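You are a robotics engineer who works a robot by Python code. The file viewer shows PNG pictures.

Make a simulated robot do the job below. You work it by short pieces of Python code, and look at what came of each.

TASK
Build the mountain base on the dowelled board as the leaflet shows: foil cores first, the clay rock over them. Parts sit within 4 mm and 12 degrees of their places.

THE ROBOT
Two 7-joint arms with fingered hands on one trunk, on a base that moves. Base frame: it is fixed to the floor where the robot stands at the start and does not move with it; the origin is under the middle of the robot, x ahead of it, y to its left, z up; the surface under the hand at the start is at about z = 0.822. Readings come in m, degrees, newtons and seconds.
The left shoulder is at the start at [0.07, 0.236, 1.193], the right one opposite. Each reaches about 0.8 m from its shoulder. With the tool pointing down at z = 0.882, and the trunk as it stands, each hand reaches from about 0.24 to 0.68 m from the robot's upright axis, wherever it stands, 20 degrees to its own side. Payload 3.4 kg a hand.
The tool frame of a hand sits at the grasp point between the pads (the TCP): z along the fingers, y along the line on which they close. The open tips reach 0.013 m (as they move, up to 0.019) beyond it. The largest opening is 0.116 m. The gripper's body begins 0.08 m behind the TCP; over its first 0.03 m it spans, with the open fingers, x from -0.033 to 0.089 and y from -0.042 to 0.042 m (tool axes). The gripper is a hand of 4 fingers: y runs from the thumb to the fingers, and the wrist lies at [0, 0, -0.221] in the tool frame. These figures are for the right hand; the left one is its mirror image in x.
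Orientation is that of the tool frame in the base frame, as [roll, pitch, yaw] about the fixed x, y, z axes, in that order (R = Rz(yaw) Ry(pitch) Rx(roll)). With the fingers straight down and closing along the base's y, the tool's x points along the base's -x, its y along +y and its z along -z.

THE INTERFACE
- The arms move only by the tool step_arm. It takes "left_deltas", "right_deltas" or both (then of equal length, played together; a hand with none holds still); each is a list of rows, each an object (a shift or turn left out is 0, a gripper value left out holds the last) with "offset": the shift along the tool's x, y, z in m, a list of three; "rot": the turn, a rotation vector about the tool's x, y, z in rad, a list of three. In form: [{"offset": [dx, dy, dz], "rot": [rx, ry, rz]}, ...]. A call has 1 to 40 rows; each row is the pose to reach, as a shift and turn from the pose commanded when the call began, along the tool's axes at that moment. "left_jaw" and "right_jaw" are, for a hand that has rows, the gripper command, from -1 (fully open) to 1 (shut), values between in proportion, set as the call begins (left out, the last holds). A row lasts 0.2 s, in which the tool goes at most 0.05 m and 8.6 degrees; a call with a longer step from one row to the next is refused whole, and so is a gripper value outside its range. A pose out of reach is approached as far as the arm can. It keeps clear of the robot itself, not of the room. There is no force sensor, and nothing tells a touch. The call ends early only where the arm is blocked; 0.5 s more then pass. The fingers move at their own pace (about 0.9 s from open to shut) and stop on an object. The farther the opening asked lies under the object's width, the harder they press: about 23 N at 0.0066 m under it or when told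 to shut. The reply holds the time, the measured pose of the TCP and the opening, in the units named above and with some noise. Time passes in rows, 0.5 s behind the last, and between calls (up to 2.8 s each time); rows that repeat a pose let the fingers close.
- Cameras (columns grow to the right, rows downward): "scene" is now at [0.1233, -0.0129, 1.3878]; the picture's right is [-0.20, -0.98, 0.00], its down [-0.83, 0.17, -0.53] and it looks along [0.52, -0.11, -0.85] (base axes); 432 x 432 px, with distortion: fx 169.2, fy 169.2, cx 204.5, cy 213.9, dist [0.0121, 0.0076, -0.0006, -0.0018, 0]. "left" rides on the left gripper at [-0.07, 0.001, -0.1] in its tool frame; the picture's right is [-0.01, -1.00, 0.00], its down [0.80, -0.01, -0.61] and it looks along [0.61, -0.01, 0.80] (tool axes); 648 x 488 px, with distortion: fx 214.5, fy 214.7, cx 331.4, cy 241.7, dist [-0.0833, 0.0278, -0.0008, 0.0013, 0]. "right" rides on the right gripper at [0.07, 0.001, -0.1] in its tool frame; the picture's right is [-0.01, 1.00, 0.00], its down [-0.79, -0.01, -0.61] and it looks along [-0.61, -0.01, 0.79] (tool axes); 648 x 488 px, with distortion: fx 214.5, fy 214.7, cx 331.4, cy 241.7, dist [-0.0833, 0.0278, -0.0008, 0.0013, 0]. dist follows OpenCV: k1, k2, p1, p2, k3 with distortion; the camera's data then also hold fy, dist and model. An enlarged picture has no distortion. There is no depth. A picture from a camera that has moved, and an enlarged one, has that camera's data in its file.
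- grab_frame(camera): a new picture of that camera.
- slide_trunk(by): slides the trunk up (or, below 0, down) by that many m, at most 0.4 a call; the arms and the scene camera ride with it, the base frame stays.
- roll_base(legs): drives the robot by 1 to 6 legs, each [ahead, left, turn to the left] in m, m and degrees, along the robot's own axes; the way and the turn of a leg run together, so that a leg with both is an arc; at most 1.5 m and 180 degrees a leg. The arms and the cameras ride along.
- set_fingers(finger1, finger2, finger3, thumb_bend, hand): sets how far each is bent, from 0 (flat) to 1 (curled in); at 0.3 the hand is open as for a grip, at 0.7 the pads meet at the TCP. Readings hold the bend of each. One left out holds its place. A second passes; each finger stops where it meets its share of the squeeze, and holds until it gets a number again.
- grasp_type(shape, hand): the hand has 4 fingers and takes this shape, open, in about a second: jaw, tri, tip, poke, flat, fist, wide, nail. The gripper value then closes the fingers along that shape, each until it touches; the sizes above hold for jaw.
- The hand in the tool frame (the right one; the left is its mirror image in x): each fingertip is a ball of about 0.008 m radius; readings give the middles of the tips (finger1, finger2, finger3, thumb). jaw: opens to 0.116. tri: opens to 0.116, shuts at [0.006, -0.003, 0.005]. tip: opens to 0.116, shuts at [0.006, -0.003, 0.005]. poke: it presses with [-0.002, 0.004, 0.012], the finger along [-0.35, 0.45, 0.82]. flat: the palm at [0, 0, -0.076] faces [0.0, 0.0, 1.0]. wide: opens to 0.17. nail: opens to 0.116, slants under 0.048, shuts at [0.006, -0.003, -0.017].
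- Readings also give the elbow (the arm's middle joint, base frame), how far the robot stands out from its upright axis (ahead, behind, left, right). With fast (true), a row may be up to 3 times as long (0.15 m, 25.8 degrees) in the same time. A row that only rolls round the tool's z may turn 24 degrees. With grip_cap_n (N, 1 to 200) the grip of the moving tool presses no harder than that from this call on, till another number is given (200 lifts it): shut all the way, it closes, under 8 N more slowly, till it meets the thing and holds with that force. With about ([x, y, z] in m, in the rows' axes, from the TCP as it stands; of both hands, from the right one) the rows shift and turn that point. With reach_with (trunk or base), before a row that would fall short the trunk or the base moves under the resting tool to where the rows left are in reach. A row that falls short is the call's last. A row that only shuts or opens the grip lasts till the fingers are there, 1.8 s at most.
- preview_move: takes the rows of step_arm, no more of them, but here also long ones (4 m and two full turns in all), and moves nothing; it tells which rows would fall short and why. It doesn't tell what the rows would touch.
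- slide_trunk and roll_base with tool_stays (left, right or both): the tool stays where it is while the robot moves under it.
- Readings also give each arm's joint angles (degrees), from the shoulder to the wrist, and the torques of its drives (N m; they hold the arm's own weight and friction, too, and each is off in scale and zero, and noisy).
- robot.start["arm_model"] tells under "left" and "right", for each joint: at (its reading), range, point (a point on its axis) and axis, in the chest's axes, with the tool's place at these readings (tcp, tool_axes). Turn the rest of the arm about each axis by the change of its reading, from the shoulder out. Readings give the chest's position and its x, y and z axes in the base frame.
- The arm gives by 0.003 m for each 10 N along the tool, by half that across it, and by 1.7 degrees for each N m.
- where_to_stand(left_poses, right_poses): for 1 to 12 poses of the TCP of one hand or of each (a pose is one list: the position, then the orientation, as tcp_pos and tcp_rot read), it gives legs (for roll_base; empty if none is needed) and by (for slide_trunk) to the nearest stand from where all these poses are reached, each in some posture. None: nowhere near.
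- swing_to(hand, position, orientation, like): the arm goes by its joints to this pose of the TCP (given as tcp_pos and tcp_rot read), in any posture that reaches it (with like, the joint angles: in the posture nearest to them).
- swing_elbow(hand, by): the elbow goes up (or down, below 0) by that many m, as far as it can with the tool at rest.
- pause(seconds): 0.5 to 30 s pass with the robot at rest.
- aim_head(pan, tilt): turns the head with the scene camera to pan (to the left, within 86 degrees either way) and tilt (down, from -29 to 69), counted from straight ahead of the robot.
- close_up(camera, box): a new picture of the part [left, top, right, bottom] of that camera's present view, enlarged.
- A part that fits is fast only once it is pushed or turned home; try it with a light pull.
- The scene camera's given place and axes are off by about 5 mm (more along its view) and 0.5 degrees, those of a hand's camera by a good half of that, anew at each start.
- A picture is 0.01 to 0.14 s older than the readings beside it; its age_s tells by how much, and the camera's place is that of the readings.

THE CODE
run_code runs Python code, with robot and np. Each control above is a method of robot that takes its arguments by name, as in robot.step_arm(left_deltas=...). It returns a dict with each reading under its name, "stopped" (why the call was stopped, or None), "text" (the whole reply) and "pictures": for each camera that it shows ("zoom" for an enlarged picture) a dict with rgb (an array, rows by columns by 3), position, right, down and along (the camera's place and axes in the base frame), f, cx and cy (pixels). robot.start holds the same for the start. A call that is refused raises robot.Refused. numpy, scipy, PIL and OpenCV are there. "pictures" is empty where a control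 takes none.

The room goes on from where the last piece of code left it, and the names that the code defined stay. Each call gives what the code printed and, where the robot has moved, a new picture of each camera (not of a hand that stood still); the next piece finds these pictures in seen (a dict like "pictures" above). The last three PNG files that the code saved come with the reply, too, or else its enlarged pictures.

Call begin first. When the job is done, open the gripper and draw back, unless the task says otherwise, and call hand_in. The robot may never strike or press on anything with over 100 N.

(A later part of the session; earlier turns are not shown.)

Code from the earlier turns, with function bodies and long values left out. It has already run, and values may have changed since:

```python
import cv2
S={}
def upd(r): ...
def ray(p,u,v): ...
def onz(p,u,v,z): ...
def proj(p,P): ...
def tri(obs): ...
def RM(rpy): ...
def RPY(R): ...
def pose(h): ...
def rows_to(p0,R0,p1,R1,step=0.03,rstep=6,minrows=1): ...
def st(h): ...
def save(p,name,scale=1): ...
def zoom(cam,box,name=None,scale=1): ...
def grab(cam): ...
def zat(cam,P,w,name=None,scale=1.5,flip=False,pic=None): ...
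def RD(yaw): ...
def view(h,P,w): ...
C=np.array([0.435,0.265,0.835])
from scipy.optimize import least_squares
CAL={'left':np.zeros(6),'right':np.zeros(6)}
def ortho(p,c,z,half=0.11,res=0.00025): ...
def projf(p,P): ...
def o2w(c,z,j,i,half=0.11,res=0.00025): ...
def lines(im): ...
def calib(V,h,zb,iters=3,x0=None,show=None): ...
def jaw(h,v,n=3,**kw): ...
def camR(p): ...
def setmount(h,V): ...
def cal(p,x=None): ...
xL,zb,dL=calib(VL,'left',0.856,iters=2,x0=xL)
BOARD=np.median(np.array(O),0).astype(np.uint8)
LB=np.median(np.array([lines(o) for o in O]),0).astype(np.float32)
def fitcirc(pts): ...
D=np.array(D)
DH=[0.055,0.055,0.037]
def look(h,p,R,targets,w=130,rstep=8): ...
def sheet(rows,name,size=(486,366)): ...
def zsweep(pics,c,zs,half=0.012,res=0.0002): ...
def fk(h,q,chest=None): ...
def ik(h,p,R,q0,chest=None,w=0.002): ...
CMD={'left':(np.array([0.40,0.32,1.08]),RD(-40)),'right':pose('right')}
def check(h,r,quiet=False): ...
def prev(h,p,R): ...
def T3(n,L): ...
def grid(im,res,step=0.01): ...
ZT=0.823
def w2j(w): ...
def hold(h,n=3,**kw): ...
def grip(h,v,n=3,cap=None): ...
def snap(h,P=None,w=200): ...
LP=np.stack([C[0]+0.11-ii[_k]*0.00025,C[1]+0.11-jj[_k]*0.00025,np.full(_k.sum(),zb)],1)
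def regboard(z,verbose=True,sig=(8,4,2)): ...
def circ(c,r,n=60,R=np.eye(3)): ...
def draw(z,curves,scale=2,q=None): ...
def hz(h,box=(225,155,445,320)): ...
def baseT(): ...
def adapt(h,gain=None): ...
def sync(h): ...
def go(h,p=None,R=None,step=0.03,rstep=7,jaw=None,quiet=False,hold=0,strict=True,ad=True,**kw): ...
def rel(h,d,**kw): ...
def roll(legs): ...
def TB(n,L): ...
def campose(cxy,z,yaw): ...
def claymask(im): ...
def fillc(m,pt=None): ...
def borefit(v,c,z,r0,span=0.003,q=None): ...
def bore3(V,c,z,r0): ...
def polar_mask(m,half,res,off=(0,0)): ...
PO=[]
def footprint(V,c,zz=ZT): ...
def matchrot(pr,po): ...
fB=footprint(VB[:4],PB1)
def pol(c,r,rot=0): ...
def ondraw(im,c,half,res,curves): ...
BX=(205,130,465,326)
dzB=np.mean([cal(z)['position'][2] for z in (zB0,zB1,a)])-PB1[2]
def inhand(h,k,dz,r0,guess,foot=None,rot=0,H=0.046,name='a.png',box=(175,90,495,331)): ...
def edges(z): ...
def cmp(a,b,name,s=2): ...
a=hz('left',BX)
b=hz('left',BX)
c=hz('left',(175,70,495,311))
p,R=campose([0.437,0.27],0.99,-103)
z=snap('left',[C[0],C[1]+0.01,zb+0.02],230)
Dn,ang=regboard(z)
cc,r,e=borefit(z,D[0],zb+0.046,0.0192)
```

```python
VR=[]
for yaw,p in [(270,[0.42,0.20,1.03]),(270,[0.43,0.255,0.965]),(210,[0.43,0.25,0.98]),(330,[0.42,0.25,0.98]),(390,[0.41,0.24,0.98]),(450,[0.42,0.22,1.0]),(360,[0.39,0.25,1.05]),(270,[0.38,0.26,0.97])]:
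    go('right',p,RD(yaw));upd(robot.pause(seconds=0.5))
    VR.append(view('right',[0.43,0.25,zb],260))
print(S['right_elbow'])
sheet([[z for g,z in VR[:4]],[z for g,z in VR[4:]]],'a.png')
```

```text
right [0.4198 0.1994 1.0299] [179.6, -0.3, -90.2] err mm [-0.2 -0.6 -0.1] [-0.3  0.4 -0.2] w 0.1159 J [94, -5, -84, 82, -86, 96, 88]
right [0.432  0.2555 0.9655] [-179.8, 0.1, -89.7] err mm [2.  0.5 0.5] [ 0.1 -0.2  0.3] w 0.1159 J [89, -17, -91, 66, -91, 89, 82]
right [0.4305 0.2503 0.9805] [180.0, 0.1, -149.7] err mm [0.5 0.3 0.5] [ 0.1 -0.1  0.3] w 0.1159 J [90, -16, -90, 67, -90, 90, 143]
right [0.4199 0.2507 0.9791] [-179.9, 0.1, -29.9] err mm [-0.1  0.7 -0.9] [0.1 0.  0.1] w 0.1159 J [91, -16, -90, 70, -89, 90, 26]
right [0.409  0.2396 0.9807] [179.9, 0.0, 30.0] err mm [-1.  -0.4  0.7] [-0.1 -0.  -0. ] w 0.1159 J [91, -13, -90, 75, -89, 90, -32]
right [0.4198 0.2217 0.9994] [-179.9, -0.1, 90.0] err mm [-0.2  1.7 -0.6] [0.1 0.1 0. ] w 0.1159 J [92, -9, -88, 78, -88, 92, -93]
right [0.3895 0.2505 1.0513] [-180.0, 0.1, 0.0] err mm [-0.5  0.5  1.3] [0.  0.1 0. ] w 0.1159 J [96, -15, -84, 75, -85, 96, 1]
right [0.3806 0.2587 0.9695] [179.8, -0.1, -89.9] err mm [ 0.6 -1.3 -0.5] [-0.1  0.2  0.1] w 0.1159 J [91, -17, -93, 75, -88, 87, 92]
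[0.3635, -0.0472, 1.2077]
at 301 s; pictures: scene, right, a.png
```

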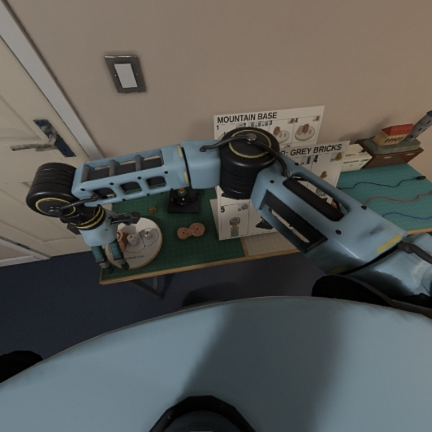

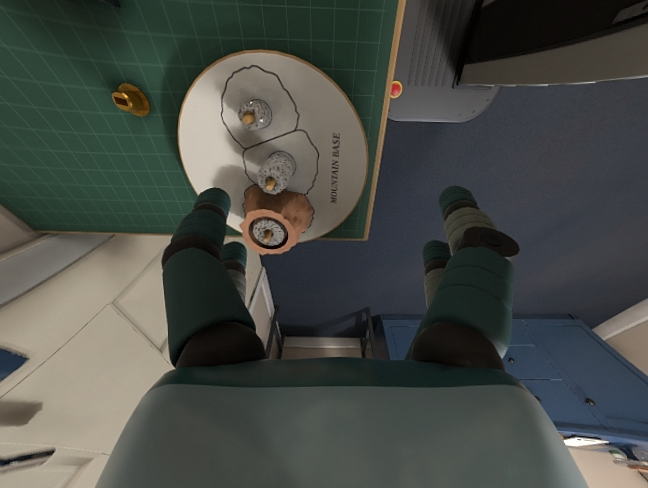

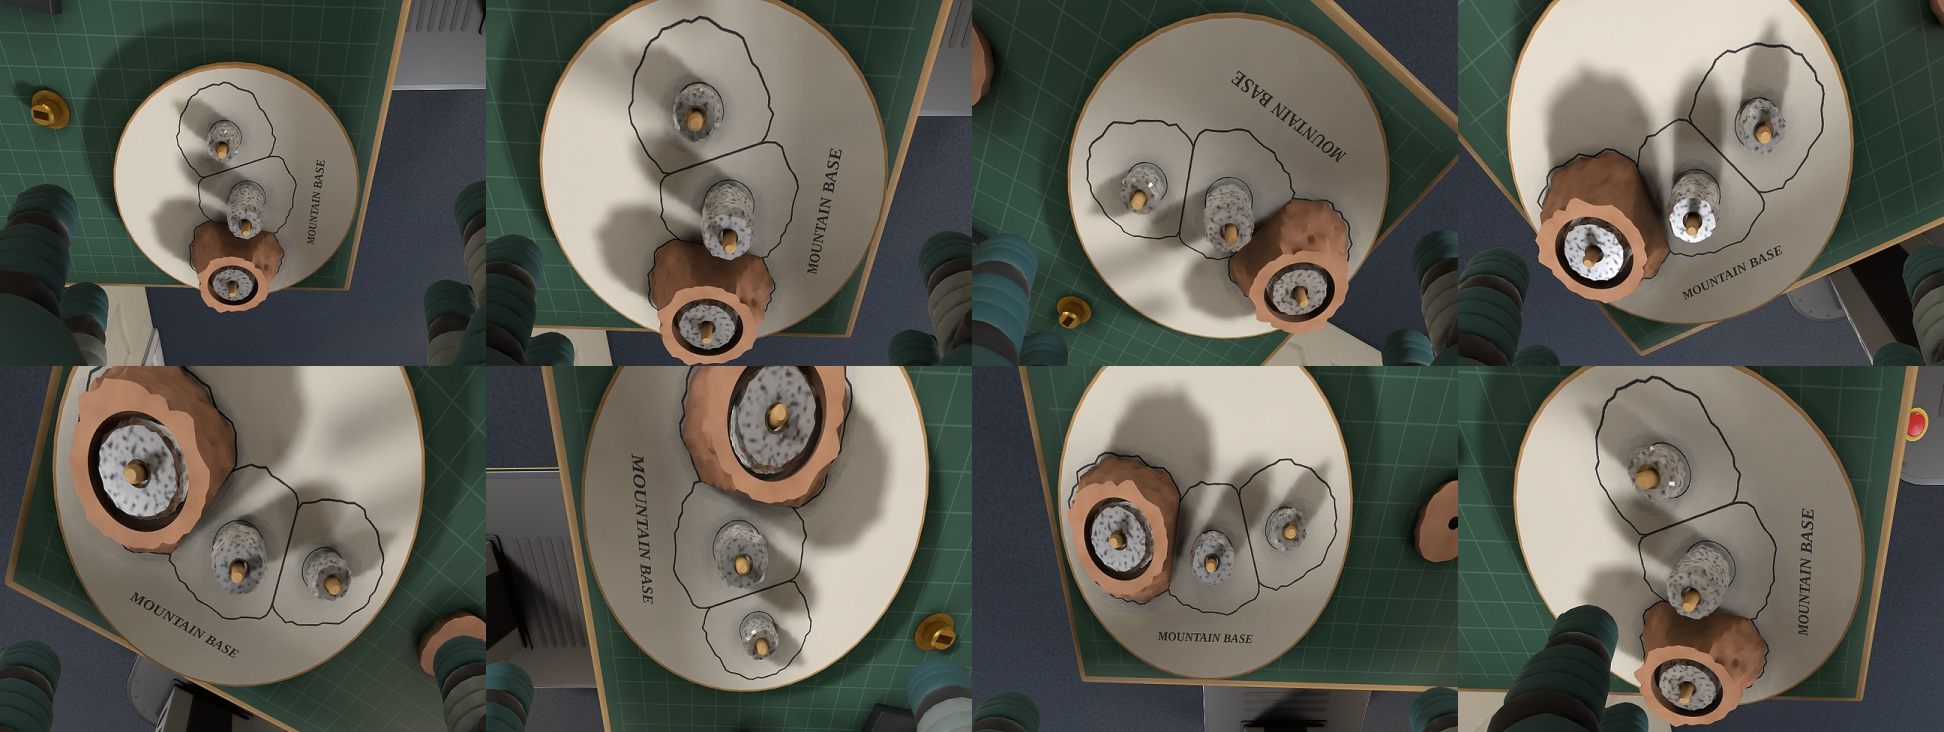

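```python
setmount('right',VR)
CORE=[(0.018,0.044),(0.0145,0.044),(0.012,0.026)]
def boardlines(z,q):
    o=ortho(q,C,zb)
    g=cv2.cvtColor(o,cv2.COLOR_RGB2GRAY);cl=cv2.morphologyEx(g,cv2.MORPH_CLOSE,np.ones((9,9)))
    oc=cv2.morphologyEx(o,cv2.MORPH_CLOSE,np.ones((9,9))).astype(float)
    sat=(oc[...,0]-oc[...,2])/np.maximum(oc[...,0],1)
    m=((sat>0.0)&(sat<0.27)&(cl>55)&(oc[...,0]>oc[...,1])).astype(np.uint8)
    m=cv2.erode(m,np.ones((13,13)));m[np.hypot(*(np.mgrid[:880,:880]-np.array([421,461])[:,None,None]))>355]=0
    cp=q['position']
    for d,(r,hh),dh in zip(D,CORE,DH):
        P=np.vstack([circ(d,r+0.003),circ(d+[0,0,hh],r+0.002),circ(d+[0,0,dh],0.005)]);P=cp+(P-cp)*((zb-cp[2])/(P[:,2]-cp[2]))[:,None]
        pts=np.stack([(C[1]+0.11-P[:,1])/0.00025,(C[0]+0.11-P[:,0])/0.00025],1).astype(np.int32);cv2.fillConvexPoly(m,cv2.convexHull(pts),0)
    return (((cl.astype(np.float32)-g)/np.maximum(cl,1))*m).astype(np.float32),m
def warpboard(z,q,sig,mode):
    L,m=boardlines(z,q);W=np.eye(2,3,dtype=np.float32)
    for s in sig:
        cc,W=cv2.findTransformECC(cv2.GaussianBlur(LB,(0,0),s),cv2.GaussianBlur(L,(0,0),s),W,mode if s<5 else cv2.MOTION_TRANSLATION,(3,80,1e-6),m,1)
    return cc,W,m
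def regboard(z,verbose=True,sig=(8,4,2)):
    cc,W,m=warpboard(z,cal(z),sig,cv2.MOTION_EUCLIDEAN)
    out=np.array([o2w(C,zb,*(W@np.array([(C[1]+0.11-d[1])/0.00025,(C[0]+0.11-d[0])/0.00025,1]))) for d in D]);ang=-np.degrees(np.arctan2(W[1,0],W[0,0]))
    if verbose: print('cc',round(cc,2),'dowel shift mm',((out-D)[:,:2]*1000).round(1).tolist(),'yaw',round(ang,2))
    return out,ang
x=np.zeros(6)
for it in range(3):
    obs=[]
    for k,(g,z) in enumerate(VR):
        q=cal(z,x);cc,W,m=warpboard(z,q,(16,8,4,2) if it==0 else (6,3,2),cv2.MOTION_AFFINE)
        P=LP[::150];ji=np.stack([(C[1]+0.11-P[:,1])/0.00025,(C[0]+0.11-P[:,0])/0.00025,np.ones(len(P))],1)@W.T
        ok=m[ji[:,1].astype(int),ji[:,0].astype(int)]>0
        obs.append((P[ok],projf(q,np.array([o2w(C,zb,j,i) for j,i in ji[ok]]))));print(round(cc,2),end=' ')
    def res(v):
        r=[((projf(cal(z,v[:6]+v[6+6*k:12+6*k]),obs[k][0])-obs[k][1])/1.0).ravel() for k,(g,z) in enumerate(VR)]
        return np.concatenate(r+[(v[6:].reshape(-1,6)/np.array([5e-4]*3+[1e-3]*3)).ravel(),v[:6]/np.array([0.004]*3+[0.008]*3)])
    s=least_squares(res,np.concatenate([x,np.zeros(6*len(VR))]),x_scale=1e-3);x=s.x[:6];print(x,np.sqrt(np.diag(np.linalg.inv(s.jac.T@s.jac)))[:6],s.cost)
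CAL['right']=x
for g,z in VR: regboard(z)
```

```text
[ 0.0695  0.0006 -0.0998] [0.001  0.0006 0.0007] [0.058  0.0852 0.0399]
0.99 0.99 0.99 0.99 0.99 0.99 0.99 0.99 [-0.0015 -0.0003 -0.0013  0.      0.     -0.0008] [0.0005 0.0005 0.0003 0.0019 0.0016 0.001 ] 11.676004356379217
0.99 0.99 0.99 0.99 0.99 0.99 0.99 0.99 [-0.0014 -0.0003 -0.0013  0.0001 -0.0002 -0.0009] [0.0005 0.0005 0.0002 0.0019 0.0015 0.001 ] 11.586010858496127
0.99 0.99 0.99 0.99 0.99 0.99 0.99 0.99 [-0.0014 -0.0003 -0.0013  0.0001 -0.0003 -0.001 ] [0.0005 0.0005 0.0002 0.0019 0.0015 0.001 ] 11.559198976173573
cc 0.98 dowel shift mm [[-0.2, -0.3], [-0.2, -0.3], [-0.2, -0.3]] yaw -0.04
cc 0.99 dowel shift mm [[0.8, 1.2], [0.7, 1.2], [0.6, 1.1]] yaw -0.1
cc 0.99 dowel shift mm [[0.5, 0.7], [0.5, 0.7], [0.6, 0.7]] yaw 0.06
cc 0.98 dowel shift mm [[0.1, 0.1], [0.2, 0.1], [0.3, 0.1]] yaw 0.07
cc 0.98 dowel shift mm [[0.2, 0.2], [0.3, 0.2], [0.3, 0.2]] yaw 0.03
cc 0.99 dowel shift mm [[0.3, 0.5], [0.3, 0.5], [0.3, 0.5]] yaw -0.0
cc 0.98 dowel shift mm [[0.2, -0.1], [0.1, -0.1], [0.1, -0.1]] yaw -0.02
cc 0.98 dowel shift mm [[-0.2, -0.7], [-0.2, -0.7], [-0.2, -0.7]] yaw -0.01
at 301 s; pictures: none, as the robot has not moved
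```

```python
go('right',[0.40,0.15,1.06],RD(260))
go('right',[0.39,-0.15,1.11],RD(225))
go('right',[0.42,-0.50,1.12],RD(200))
def campose(cxy,z,yaw,h='left'):
    R=RD(yaw);return np.array([cxy[0],cxy[1],z])+R[:,0]*(0.0695 if h=='left' else -0.0695),R
cM=np.array([0.455,-0.53]);VM=[];GM=[]
for off,yaw,z in [((-0.05,0.05),150,1.12),((0.06,0.02),100,1.12)]:
    p,R=campose(cM+off,z,yaw,'right');print(p)
    o=look('right',p,R,{'r':[cM[0]+0.02,cM[1],0.845]},170);VM.append(o['r']);GM.append(o['g'])
sheet([VM,GM],'a.png',(648,488))
```

```text
right [0.4011 0.1531 1.0588] [-179.9, -0.1, -99.8] err mm [ 1.1  3.1 -1.2] [-0.1 -0.1  0.2] w 0.1159 J [97, 6, -84, 97, -82, 96, 102]
right [ 0.3896 -0.1496  1.1098] [179.9, 0.2, -135.0] err mm [-0.4  0.4 -0.2] [ 0.2 -0.1  0. ] w 0.1159 J [98, 68, -73, 128, -72, 107, 109]
right [ 0.4204 -0.5009  1.1191] [179.9, 0.1, -159.7] err mm [ 0.4 -0.9 -0.9] [ 0.1 -0.1  0.3] w 0.1159 J [91, 87, -67, 79, -95, 114, 60]
[ 0.4652 -0.5148  1.12  ]
right [ 0.4655 -0.5159  1.1188] [179.8, -0.1, 150.0] err mm [ 0.3 -1.1 -1.2] [ 0.2 -0.  -0. ] w 0.1159 J [92, 76, -64, 63, -102, 114, 105]
[ 0.5271 -0.5784  1.12  ]
right [ 0.5072 -0.5587  1.1186] [179.8, 0.0, 116.6] err mm [-19.9  19.7  -1.4] [ 0.1 -0.2 16.6] w 0.1159 J [107, 50, -76, 12, -114, 106, 113]
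!! None ['right hand out of reach, approached as far as the arm can: row 5 (row 5: the arm is stretched; short by 0.004 m and 2.0 degrees)', "right joints allow a turn about the tool's z of: [60.0, -280.0]"]
Traceback (most recent call last):
  File "code60", line 10, in <module>
    o=look('right',p,R,{'r':[cM[0]+0.02,cM[1],0.845]},170);VM.append(o['r']);GM.append(o['g'])
  File "code17", line 4, in look
    go(h,p,R,rstep=rstep); upd(robot.pause(seconds=0.5))
    ~~^^^^^^^^^^^^^^^^^^^
  File "code40", line 18, in go
    if not ok and strict: raise RuntimeError('move off')
                          ^^^^^^^^^^^^^^^^^^^^^^^^^^^^^^
RuntimeError: move off
at 313 s; pictures: scene, right, 467_zoom.png
```

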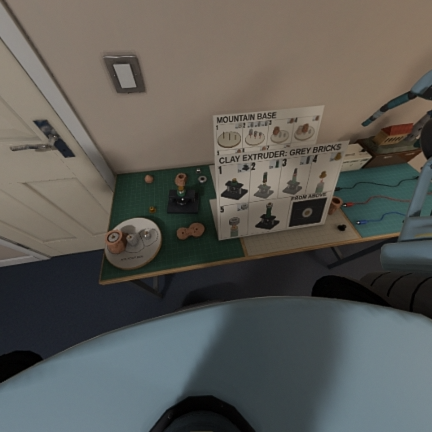

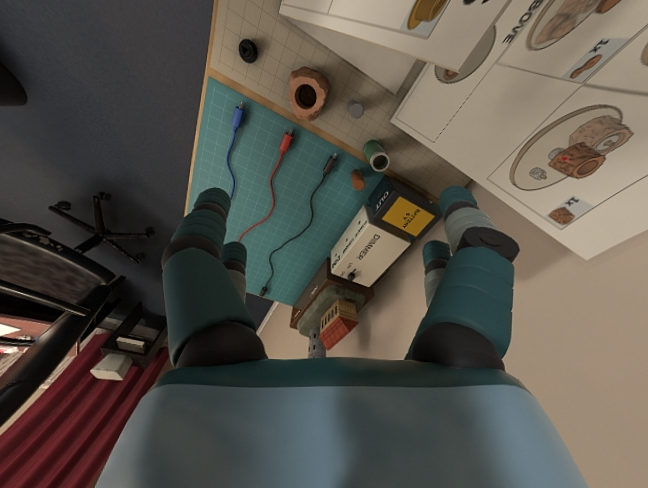

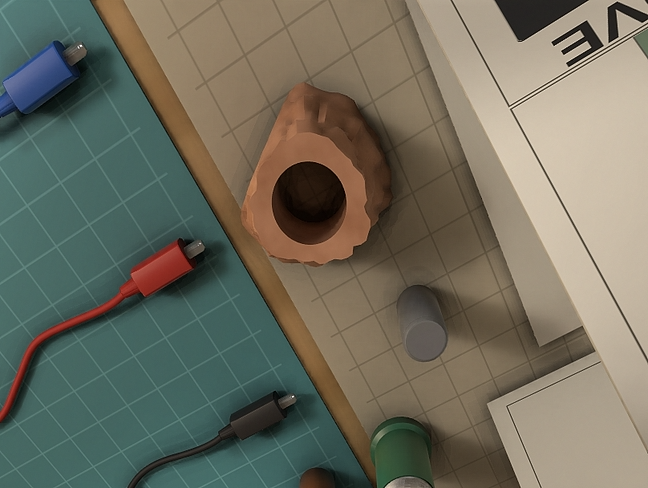

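```python
upd(robot.pause(seconds=0.5));sync('right')
TM={'r':[cM[0]+0.02,cM[1],0.845]}
o=look('right',CMD['right'][0]+[-0.03,0.0,0],RD(120),TM,170);VM.append(o['r']);GM.append(o['g'])
go('right',[0.43,-0.55,1.06],RD(200))
for p,yaw in [([0.42,-0.57,1.0],215),([0.44,-0.56,1.0],290),([0.45,-0.55,1.03],350)]:
    o=look('right',p,RD(yaw),TM,200);VM.append(o['r']);GM.append(o['g'])
sheet([VM[:3],VM[3:]+[GM[-1]]],'a.png',(648,488))
```

```text
right [ 0.4741 -0.5586  1.1185] [-179.9, 0.0, 119.9] err mm [-4.4 -0.8 -0.4] [-0.   0.1 -0.1] w 0.1159 J [102, 68, -73, 42, -108, 111, 121]
!! None ["right joints allow a turn about the tool's z of: [50.0, -290.0]"]
Traceback (most recent call last):
  File "code61", line 4, in <module>
    o=look('right',CMD['right'][0]+[-0.03,0.0,0],RD(120),TM,170);VM.append(o['r']);GM.append(o['g'])
  File "code17", line 4, in look
    go(h,p,R,rstep=rstep); upd(robot.pause(seconds=0.5))
    ~~^^^^^^^^^^^^^^^^^^^
  File "code40", line 18, in go
    if not ok and strict: raise RuntimeError('move off')
                          ^^^^^^^^^^^^^^^^^^^^^^^^^^^^^^
RuntimeError: move off
at 316 s; pictures: scene, right
```

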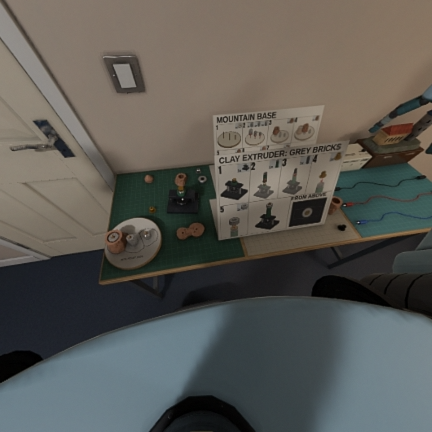

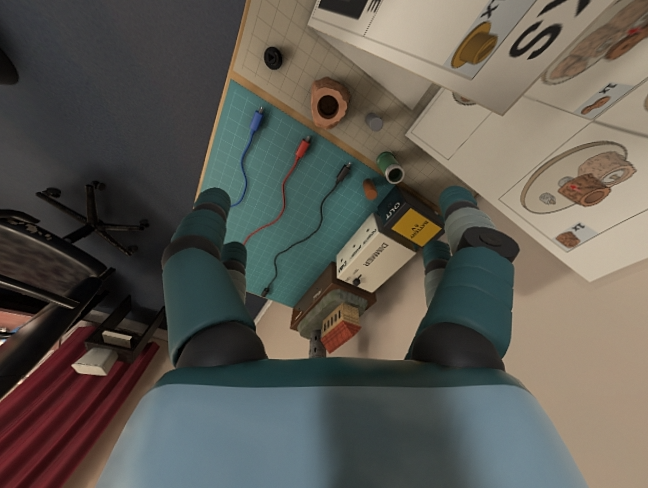

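```python
sync('right');g=snap('right');q=cal(g)
print('TR',tri([(q,502,114),(seen['scene'],349,139)]),'BR',onz(q,307,25,ZT),'side rear',onz(q,414,108,ZT))
z=snap('right',TM['r'],170);VM.append(z);GM.append(g)
print('plug top',tri([(cal(VM[0]),424,340),(q,376,123)]))
go('right',[0.43,-0.56,1.10],RD(200))
for p,yaw in [([0.42,-0.58,1.0],215),([0.44,-0.58,1.0],290),([0.44,-0.58,1.03],345)]:
    o=look('right',p,RD(yaw),TM,200);VM.append(o['r']);GM.append(o['g'])
sheet([VM[:3],VM[3:]+[GM[-1]]],'a.png',(648,488))
```

```text
TR (array([ 0.5356, -0.4589,  1.0784]), array([0.0018, 0.0018])) BR [ 0.3768 -0.4561  0.823 ] side rear [ 0.5705 -0.4597  0.823 ]
plug top (array([ 0.5141, -0.5071,  0.8934]), array([0.0001, 0.0001]))
right [ 0.4316 -0.5606  1.1011] [179.8, -0.2, -160.0] err mm [ 1.6 -0.6  1.1] [ 0.1  0.3 -0. ] w 0.1159 J [96, 81, -72, 59, -102, 111, 47]
right [ 0.4206 -0.579   1.0001] [-180.0, 0.1, -144.9] err mm [0.6 1.  0.1] [ 0.1 -0.1  0.1] w 0.1159 J [82, 86, -78, 62, -92, 93, 30]
right [ 0.4405 -0.5799  1.0006] [-179.7, 0.0, -70.0] err mm [0.5 0.1 0.6] [ 0.1 -0.3 -0. ] w 0.1159 J [81, 82, -75, 56, -94, 94, -46]
right [ 0.4411 -0.5802  1.0311] [-179.7, 0.1, -15.0] err mm [ 1.1 -0.2  1.1] [ 0.3  0.  -0. ] w 0.1159 J [84, 80, -72, 55, -98, 99, -102]
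at 326 s; pictures: scene, right, a.png
```

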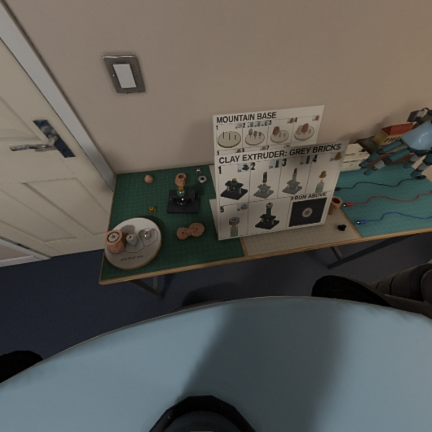

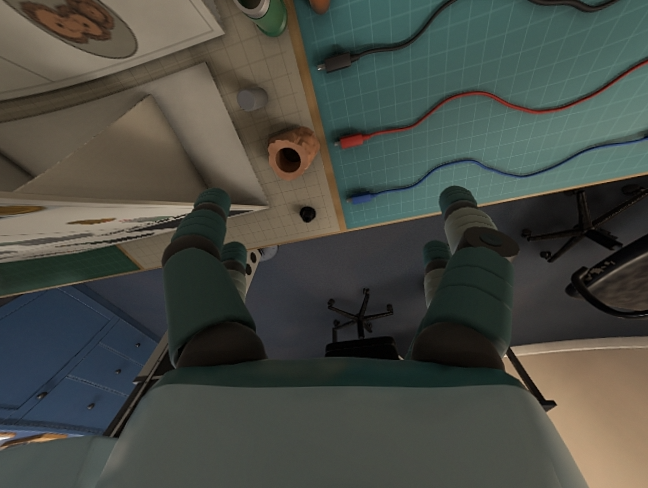

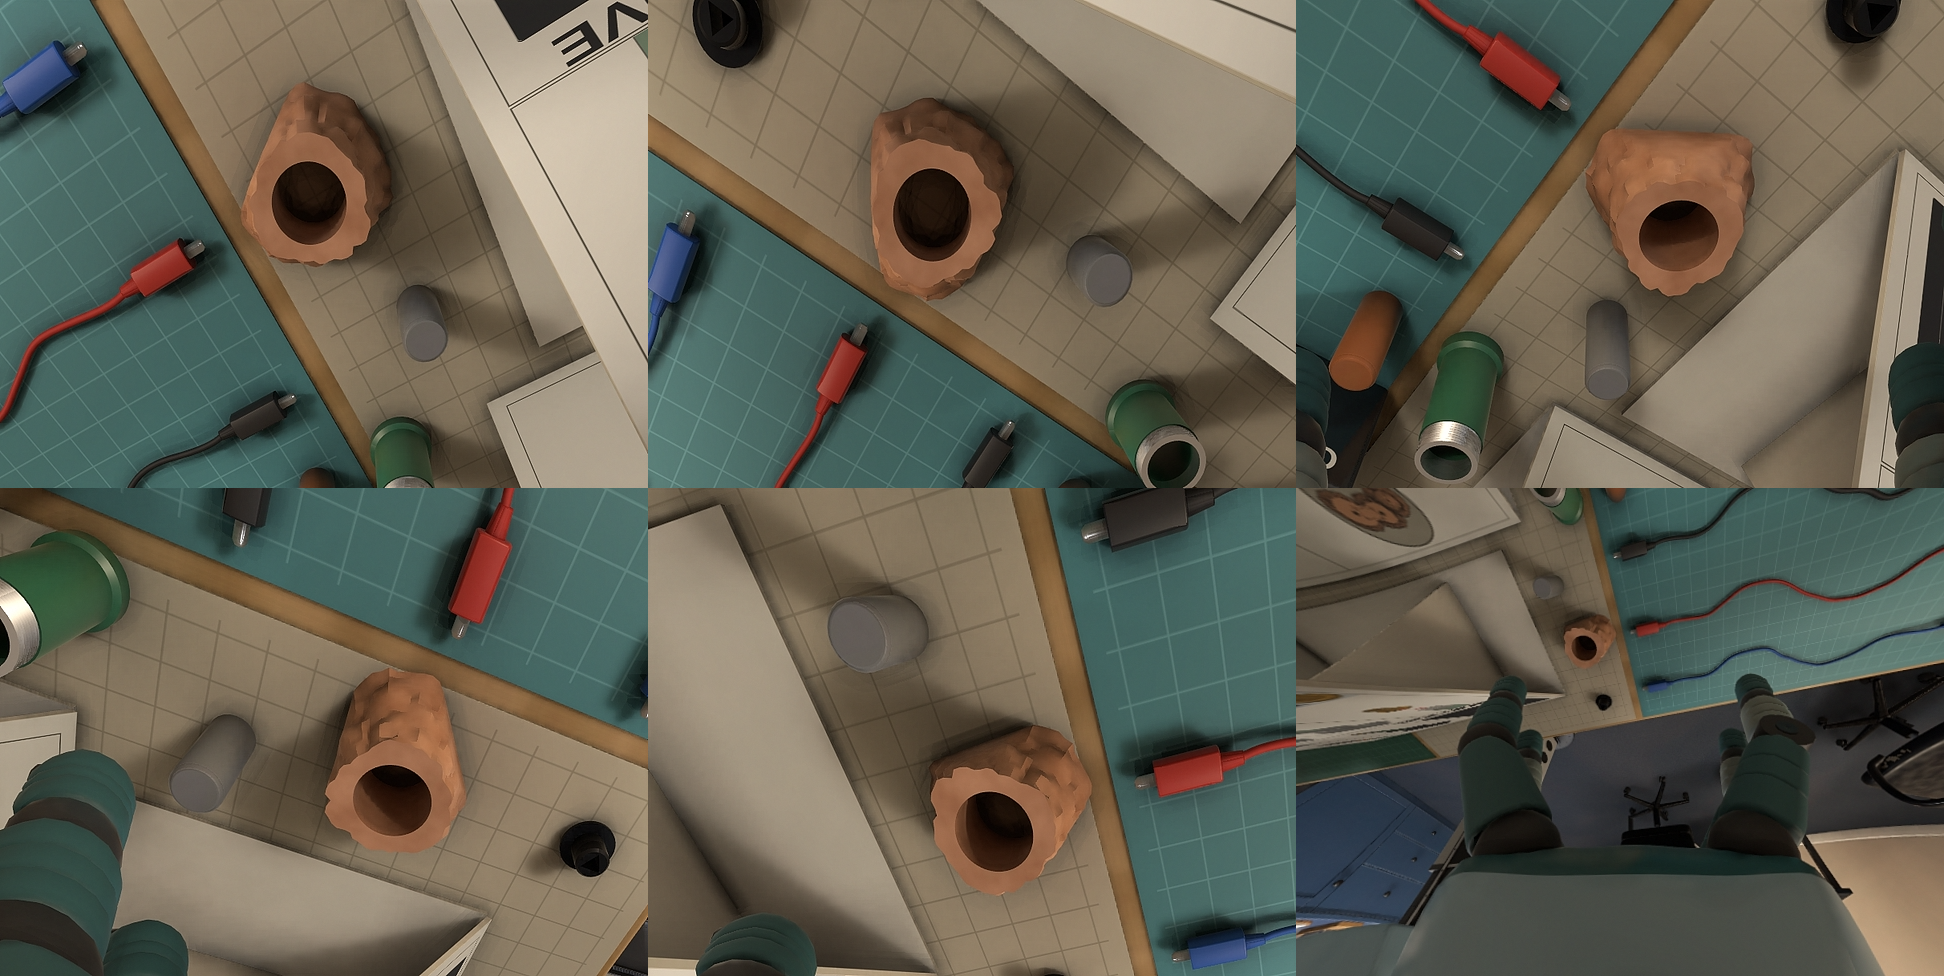

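```python
PM0,e=tri([(cal(VM[0]),308,203),(cal(VM[1]),932-648,214),(cal(VM[2]),1678-1296,236),(cal(VM[3]),392,800-488),(cal(VM[4]),994-648,831-488)]);print(PM0,e)
PM,e=bore3(VM,PM0,PM0[2],0.0152);print(PM,e)
Pg,e=tri([(cal(VM[0]),424,340),(cal(VM[1]),1107-648,278),(cal(VM[2]),1606-1296,382),(cal(VM[3]),195,791-488),(cal(VM[4]),858-648,632-488)]);print('rod',Pg,e)
print('black die',onz(cal(VM[3]),587,848-488,ZT+0.002))
def claymask(im):
    f=im.astype(float)+1;return ((f[...,0]>f[...,1]*1.36)&(f[...,0]>25)).astype(np.uint8)
fM=footprint(VM,PM);tM=matchrot(fM,PO[1])
o=ortho(cal(VM[0]),PM,PM[2],0.06,0.00015);topM=polar_mask(fillc(claymask(o)),0.06,0.00015)
sheet([[ondraw(BOARD,C,0.11,0.00025,[pol(D[1],fM,tM)[::2]]),grid(o,0.00015)],[ondraw(ortho(cal(VM[1]),PM,ZT,0.06,0.00015),PM,0.06,0.00015,[pol(PM,PO[1],-tM)[::2]]),ondraw(ortho(cal(VM[4]),PM,ZT,0.06,0.00015),PM,0.06,0.00015,[pol(PM,PO[1],-tM)[::2]])]],'a.png',(700,700))
```

```text
[ 0.4485 -0.5249  0.8665] [0.0002 0.0005 0.0004 0.0003 0.0008]
   [ 0.4489 -0.525 ] 30.9 0.03
   [ 0.4484 -0.5252] 30.8 0.12
   [ 0.4489 -0.5242] 30.8 0.03
   [ 0.4481 -0.5242] 30.9 0.02
   [ 0.4485 -0.5252] 30.9 0.03
[ 0.4485 -0.525   0.8678] [0.0003 0.0002 0.0003 0.0003 0.0006]
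rod [ 0.5204 -0.5085  0.8744] [0.0002 0.0006 0.0002 0.0011 0.0014]
black die [ 0.3487 -0.5106  0.825 ]
turn 76 err mm 0.53 | next -136 1.91 bias -0.0009999999999998413
at 326 s; pictures: a.png
```

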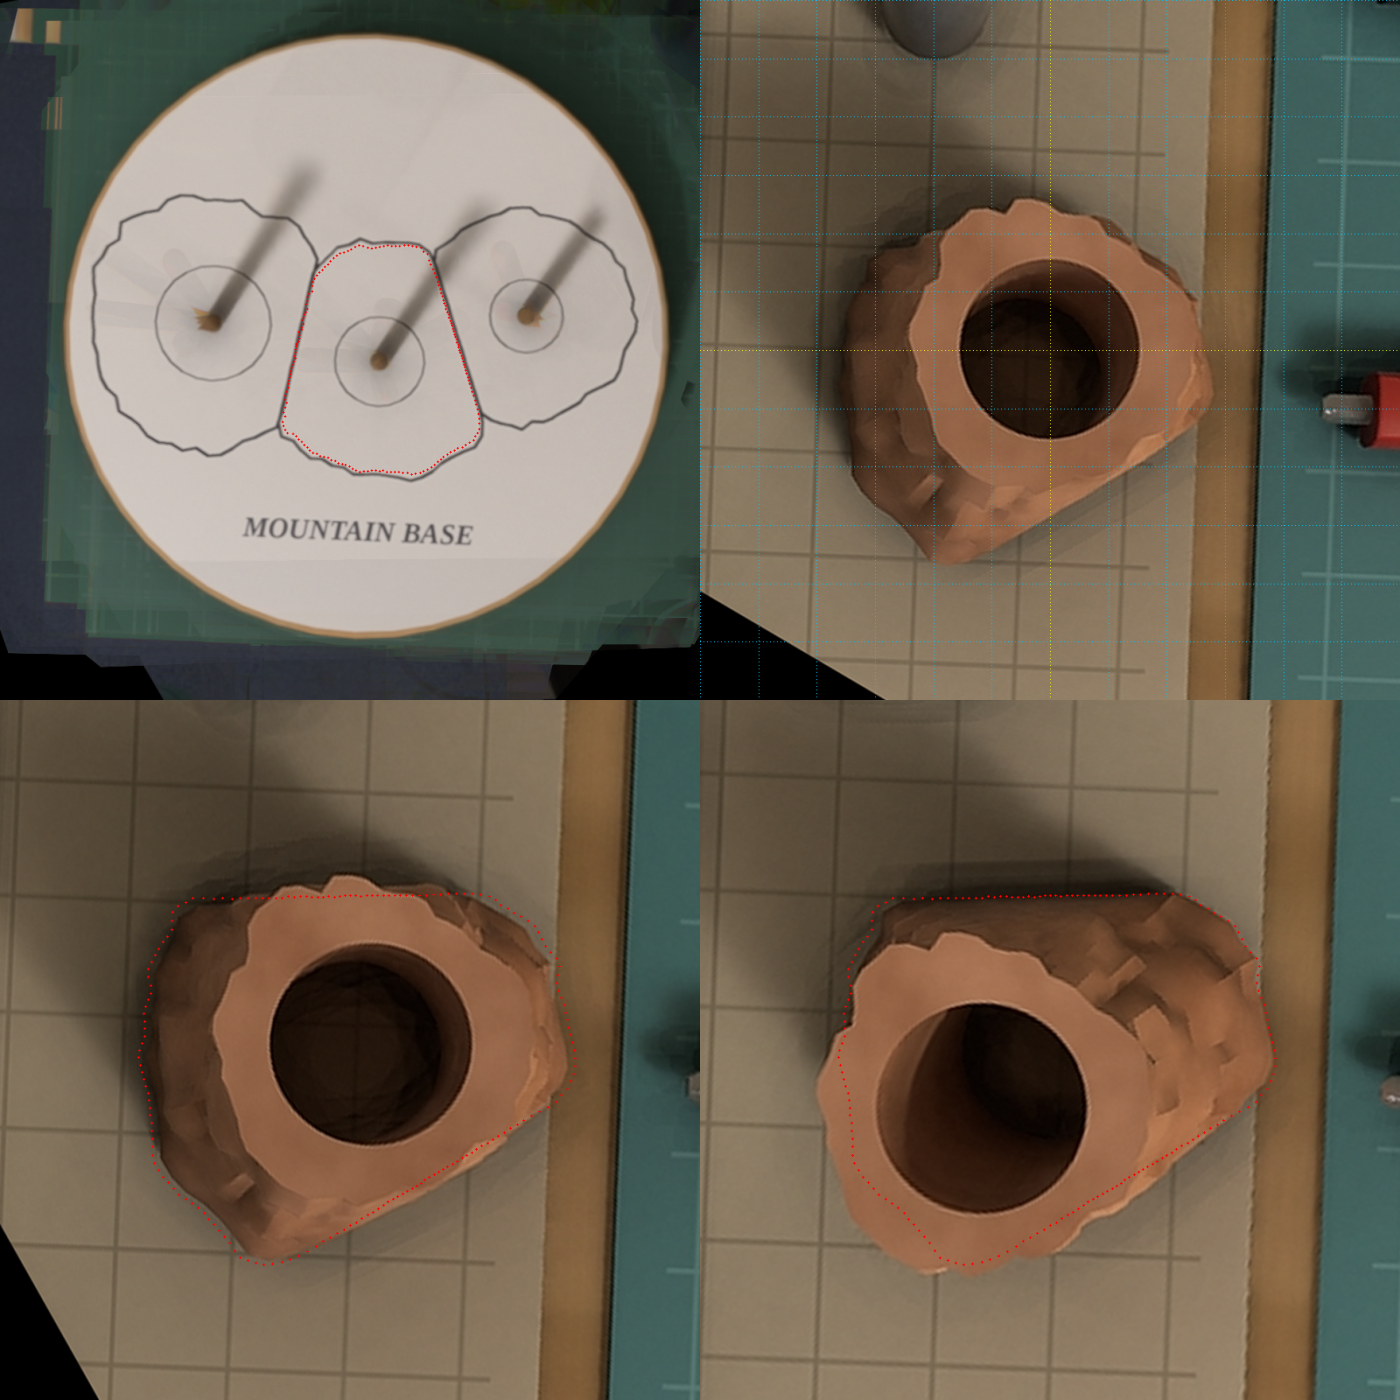

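```python
RMk=RD(240);BX=(205,130,465,326)
go('right',[PM[0],PM[1]-0.03,1.03],RMk,jaw=w2j(0.062))
go('right',[PM[0],PM[1]-0.012,0.95],RMk,step=0.02)
go('right',[PM[0],PM[1],0.90],RMk,step=0.01,hold=1)
z=hz('right',(175,90,495,331));print(borefit(z,PM,PM[2],0.0154))
save(z,'a.png',1.5)
zat('scene',[PM[0],PM[1],0.92],90,'b.png',2)
```

```text
right [ 0.4484 -0.5546  1.0295] [-179.9, -0.1, -120.2] err mm [-0.1  0.4 -0.5] [-0.1 -0.  -0.2] w 0.0613 J [82, 82, -71, 62, -96, 99, 10]
right [ 0.4496 -0.5366  0.9495] [-179.9, -0.1, -120.1] err mm [ 1.1  0.4 -0.5] [-0.1 -0.  -0.1] w 0.0613 J [72, 84, -76, 68, -90, 85, 14]
right [ 0.4481 -0.5236  0.8999] [-179.9, -0.1, -120.1] err mm [-0.4  1.4 -0.1] [-0.1 -0.  -0.1] w 0.0613 J [66, 83, -79, 70, -88, 78, 16]
(array([ 0.4483, -0.5244]), np.float64(0.015393920729281915), np.float64(2.6322183772907505e-05))
at 334 s; pictures: scene, right, a.png, b.png
```

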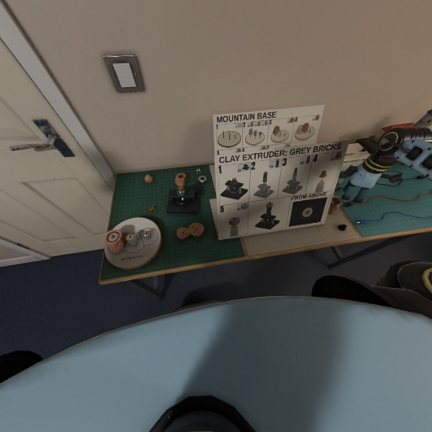

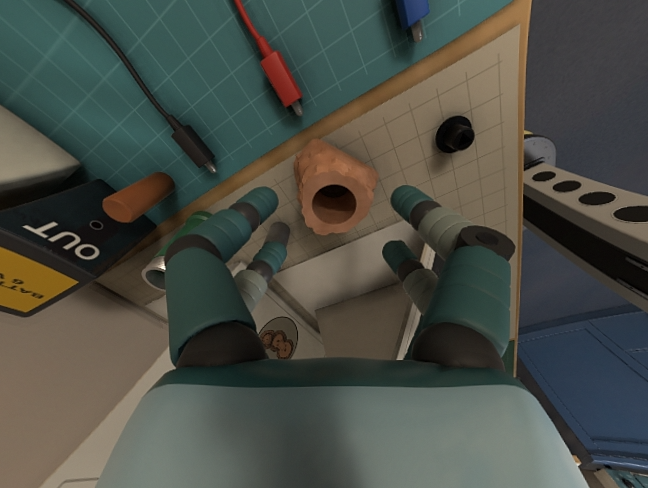

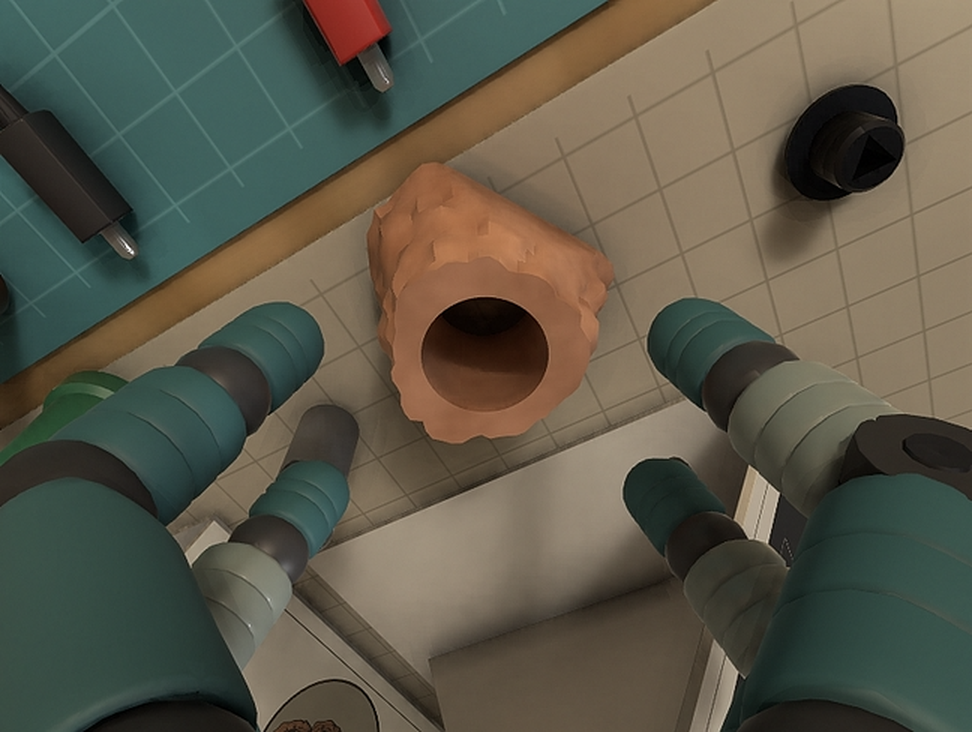

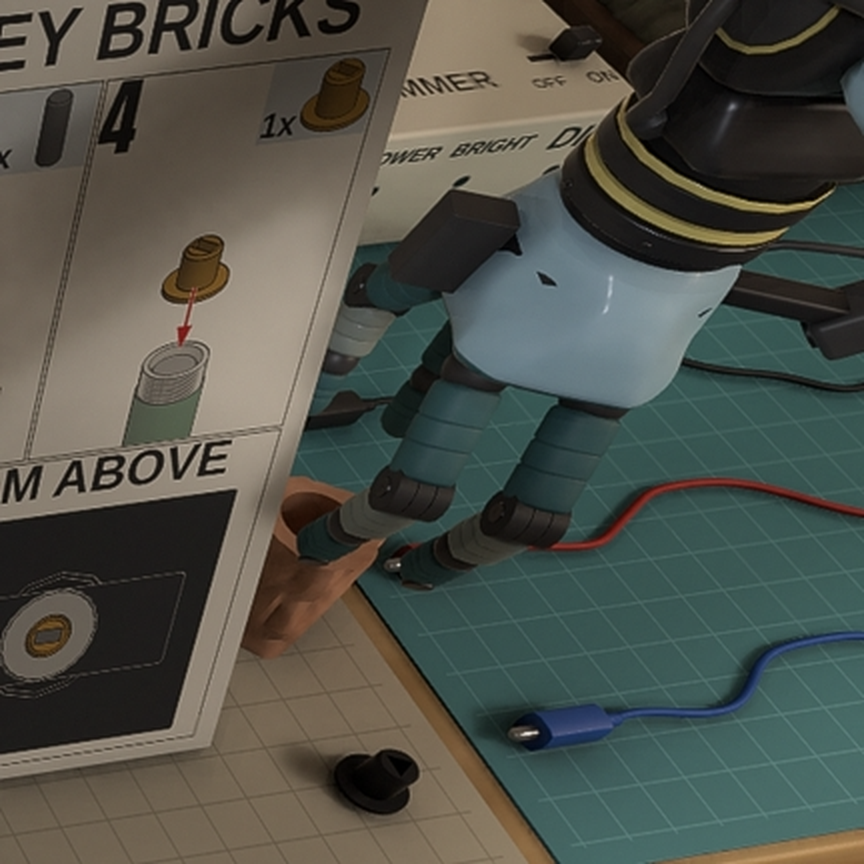

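```python
go('right',[PM[0],PM[1],0.858],RMk,step=0.005,hold=1);zM0=hz('right',BX)
r=grip('right',w2j(0.050),3,cap=7)
r=grip('right',1,9,cap=7);zM1=hz('right',BX)
print(borefit(zM0,PM,PM[2],0.0154),borefit(zM1,PM,PM[2],0.0154))
sheet([[zM0,zM1]],'a.png',(810,610))
```

```text
right [ 0.4489 -0.5248  0.8575] [-179.9, -0.1, -120.1] err mm [ 0.4  0.2 -0.5] [-0.1 -0.  -0.1] w 0.0613 J [62, 80, -80, 66, -87, 72, 15]
w 0.0492 bend [0.53, 0.53, 0.53, 0.53] tips [[18.9, 33.0, 4.9], [-19.4, 33.0, 6.0], [-19.1, -32.0, 5.1], [18.6, -33.4, 3.2]]
w 0.0405 bend [0.57, 0.56, 0.59, 0.55] tips [[20.0, 27.2, 4.2], [-19.3, 28.5, 3.9], [-18.4, -25.3, 4.3], [18.4, -28.1, 4.1]]
(array([ 0.448 , -0.5248]), np.float64(0.015321511129670954), np.float64(1.4344407770034358e-05)) (array([ 0.4481, -0.5245]), np.float64(0.015344034919875451), np.float64(1.7390945341134313e-05))
at 340 s; pictures: scene, right, a.png
```

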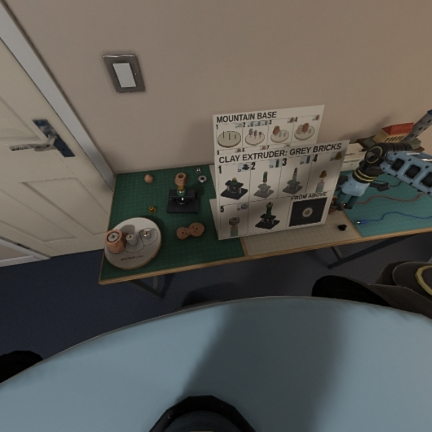

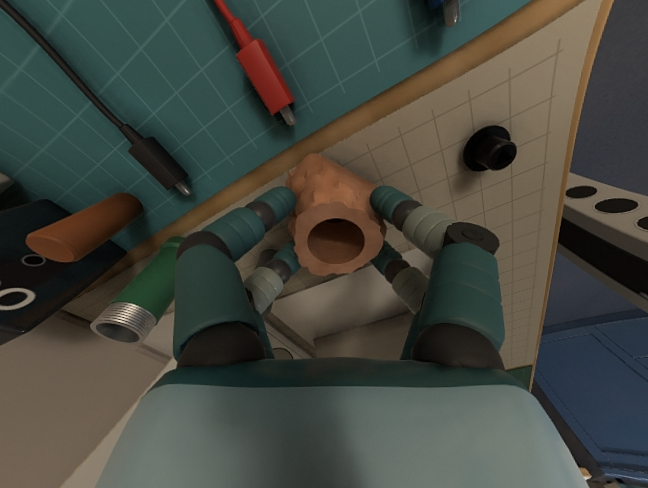

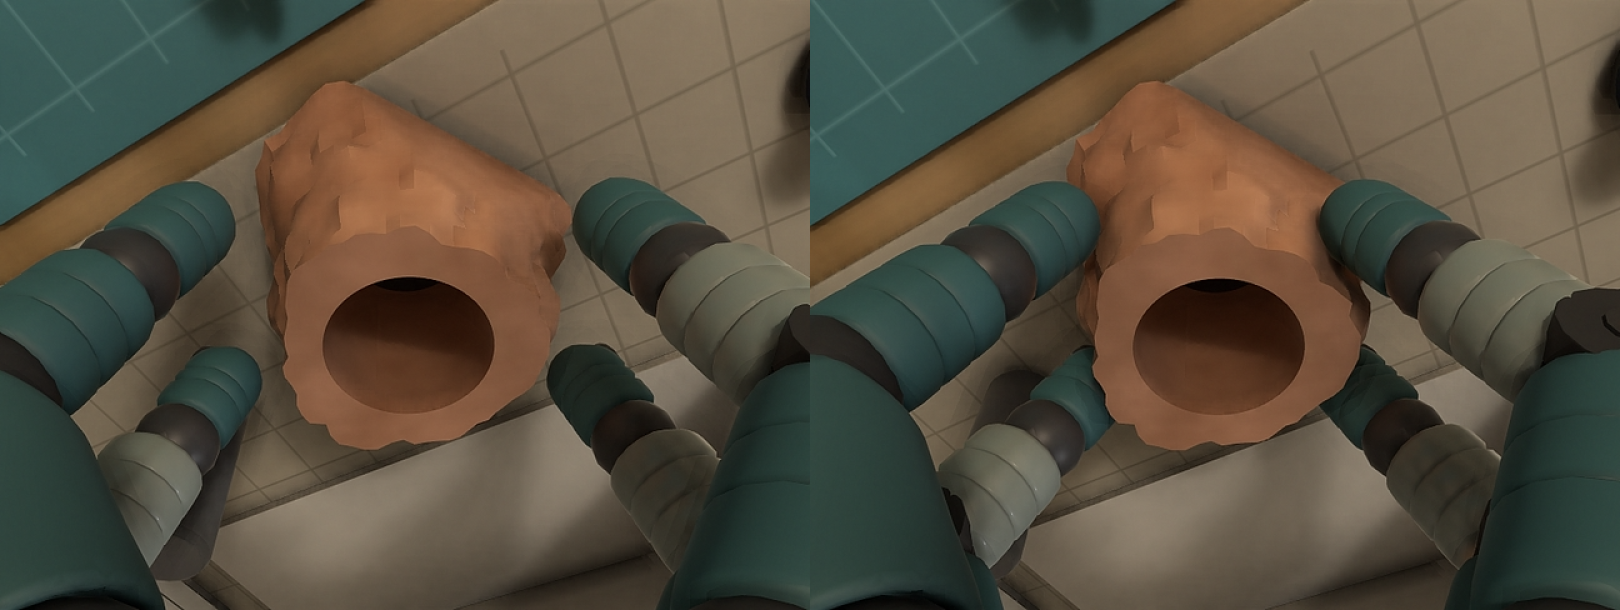

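```python
r=grip('right',1,3,cap=12)
rel('right',[0,0,0.015],step=0.003,hold=1);a=hz('right',BX)
rel('right',[0,-0.008,0.06],step=0.012)
go('right',[0.39,-0.55,1.03],RMk,step=0.02)
go('right',[0.39,-0.15,1.04],RD(255),step=0.025)
go('right',[0.377,0.115,1.0],RD(275),step=0.025)
go('right',[0.377,0.115,0.885],RD(275),step=0.015);b=hz('right',BX)
sheet([[a,b]],'a.png',(810,610))
```

```text
w 0.0398 bend [0.57, 0.56, 0.59, 0.55] tips [[18.7, 26.1, 4.4], [-18.5, 27.1, 4.1], [-18.8, -24.3, 4.2], [18.4, -28.1, 4.1]]
right [ 0.4506 -0.5256  0.8725] [-179.9, -0.1, -120.1] err mm [ 2.1 -0.6 -0.4] [-0.1 -0.  -0.1] w 0.04 J [63, 82, -79, 67, -88, 74, 15]
right [ 0.4487 -0.5336  0.9327] [-179.9, -0.1, -120.1] err mm [ 0.2 -0.6 -0.2] [-0.1 -0.  -0.1] w 0.0402 J [68, 84, -75, 69, -90, 83, 14]
right [ 0.392  -0.5516  1.0283] [-179.9, -0.1, -120.1] err mm [ 2.  -1.6 -1.7] [-0.1 -0.  -0.1] w 0.0402 J [73, 96, -67, 77, -90, 97, 12]
right [ 0.3916 -0.1504  1.0409] [-179.9, 0.1, -105.2] err mm [ 1.6 -0.4  0.9] [ 0.1 -0.1 -0.2] w 0.0395 J [78, 70, -66, 133, -84, 102, 78]
right [0.3774 0.1146 0.9989] [179.9, -0.1, -84.9] err mm [ 0.4 -0.4 -1.1] [-0.1  0.1  0.1] w 0.0392 J [82, 12, -81, 110, -95, 100, 92]
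right [0.3775 0.1154 0.886 ] [-180.0, 0.0, -84.9] err mm [0.5 0.4 1. ] [ 0.  -0.   0.1] w 0.0391 J [73, 13, -93, 107, -108, 89, 89]
at 355 s; pictures: scene, right, a.png
```

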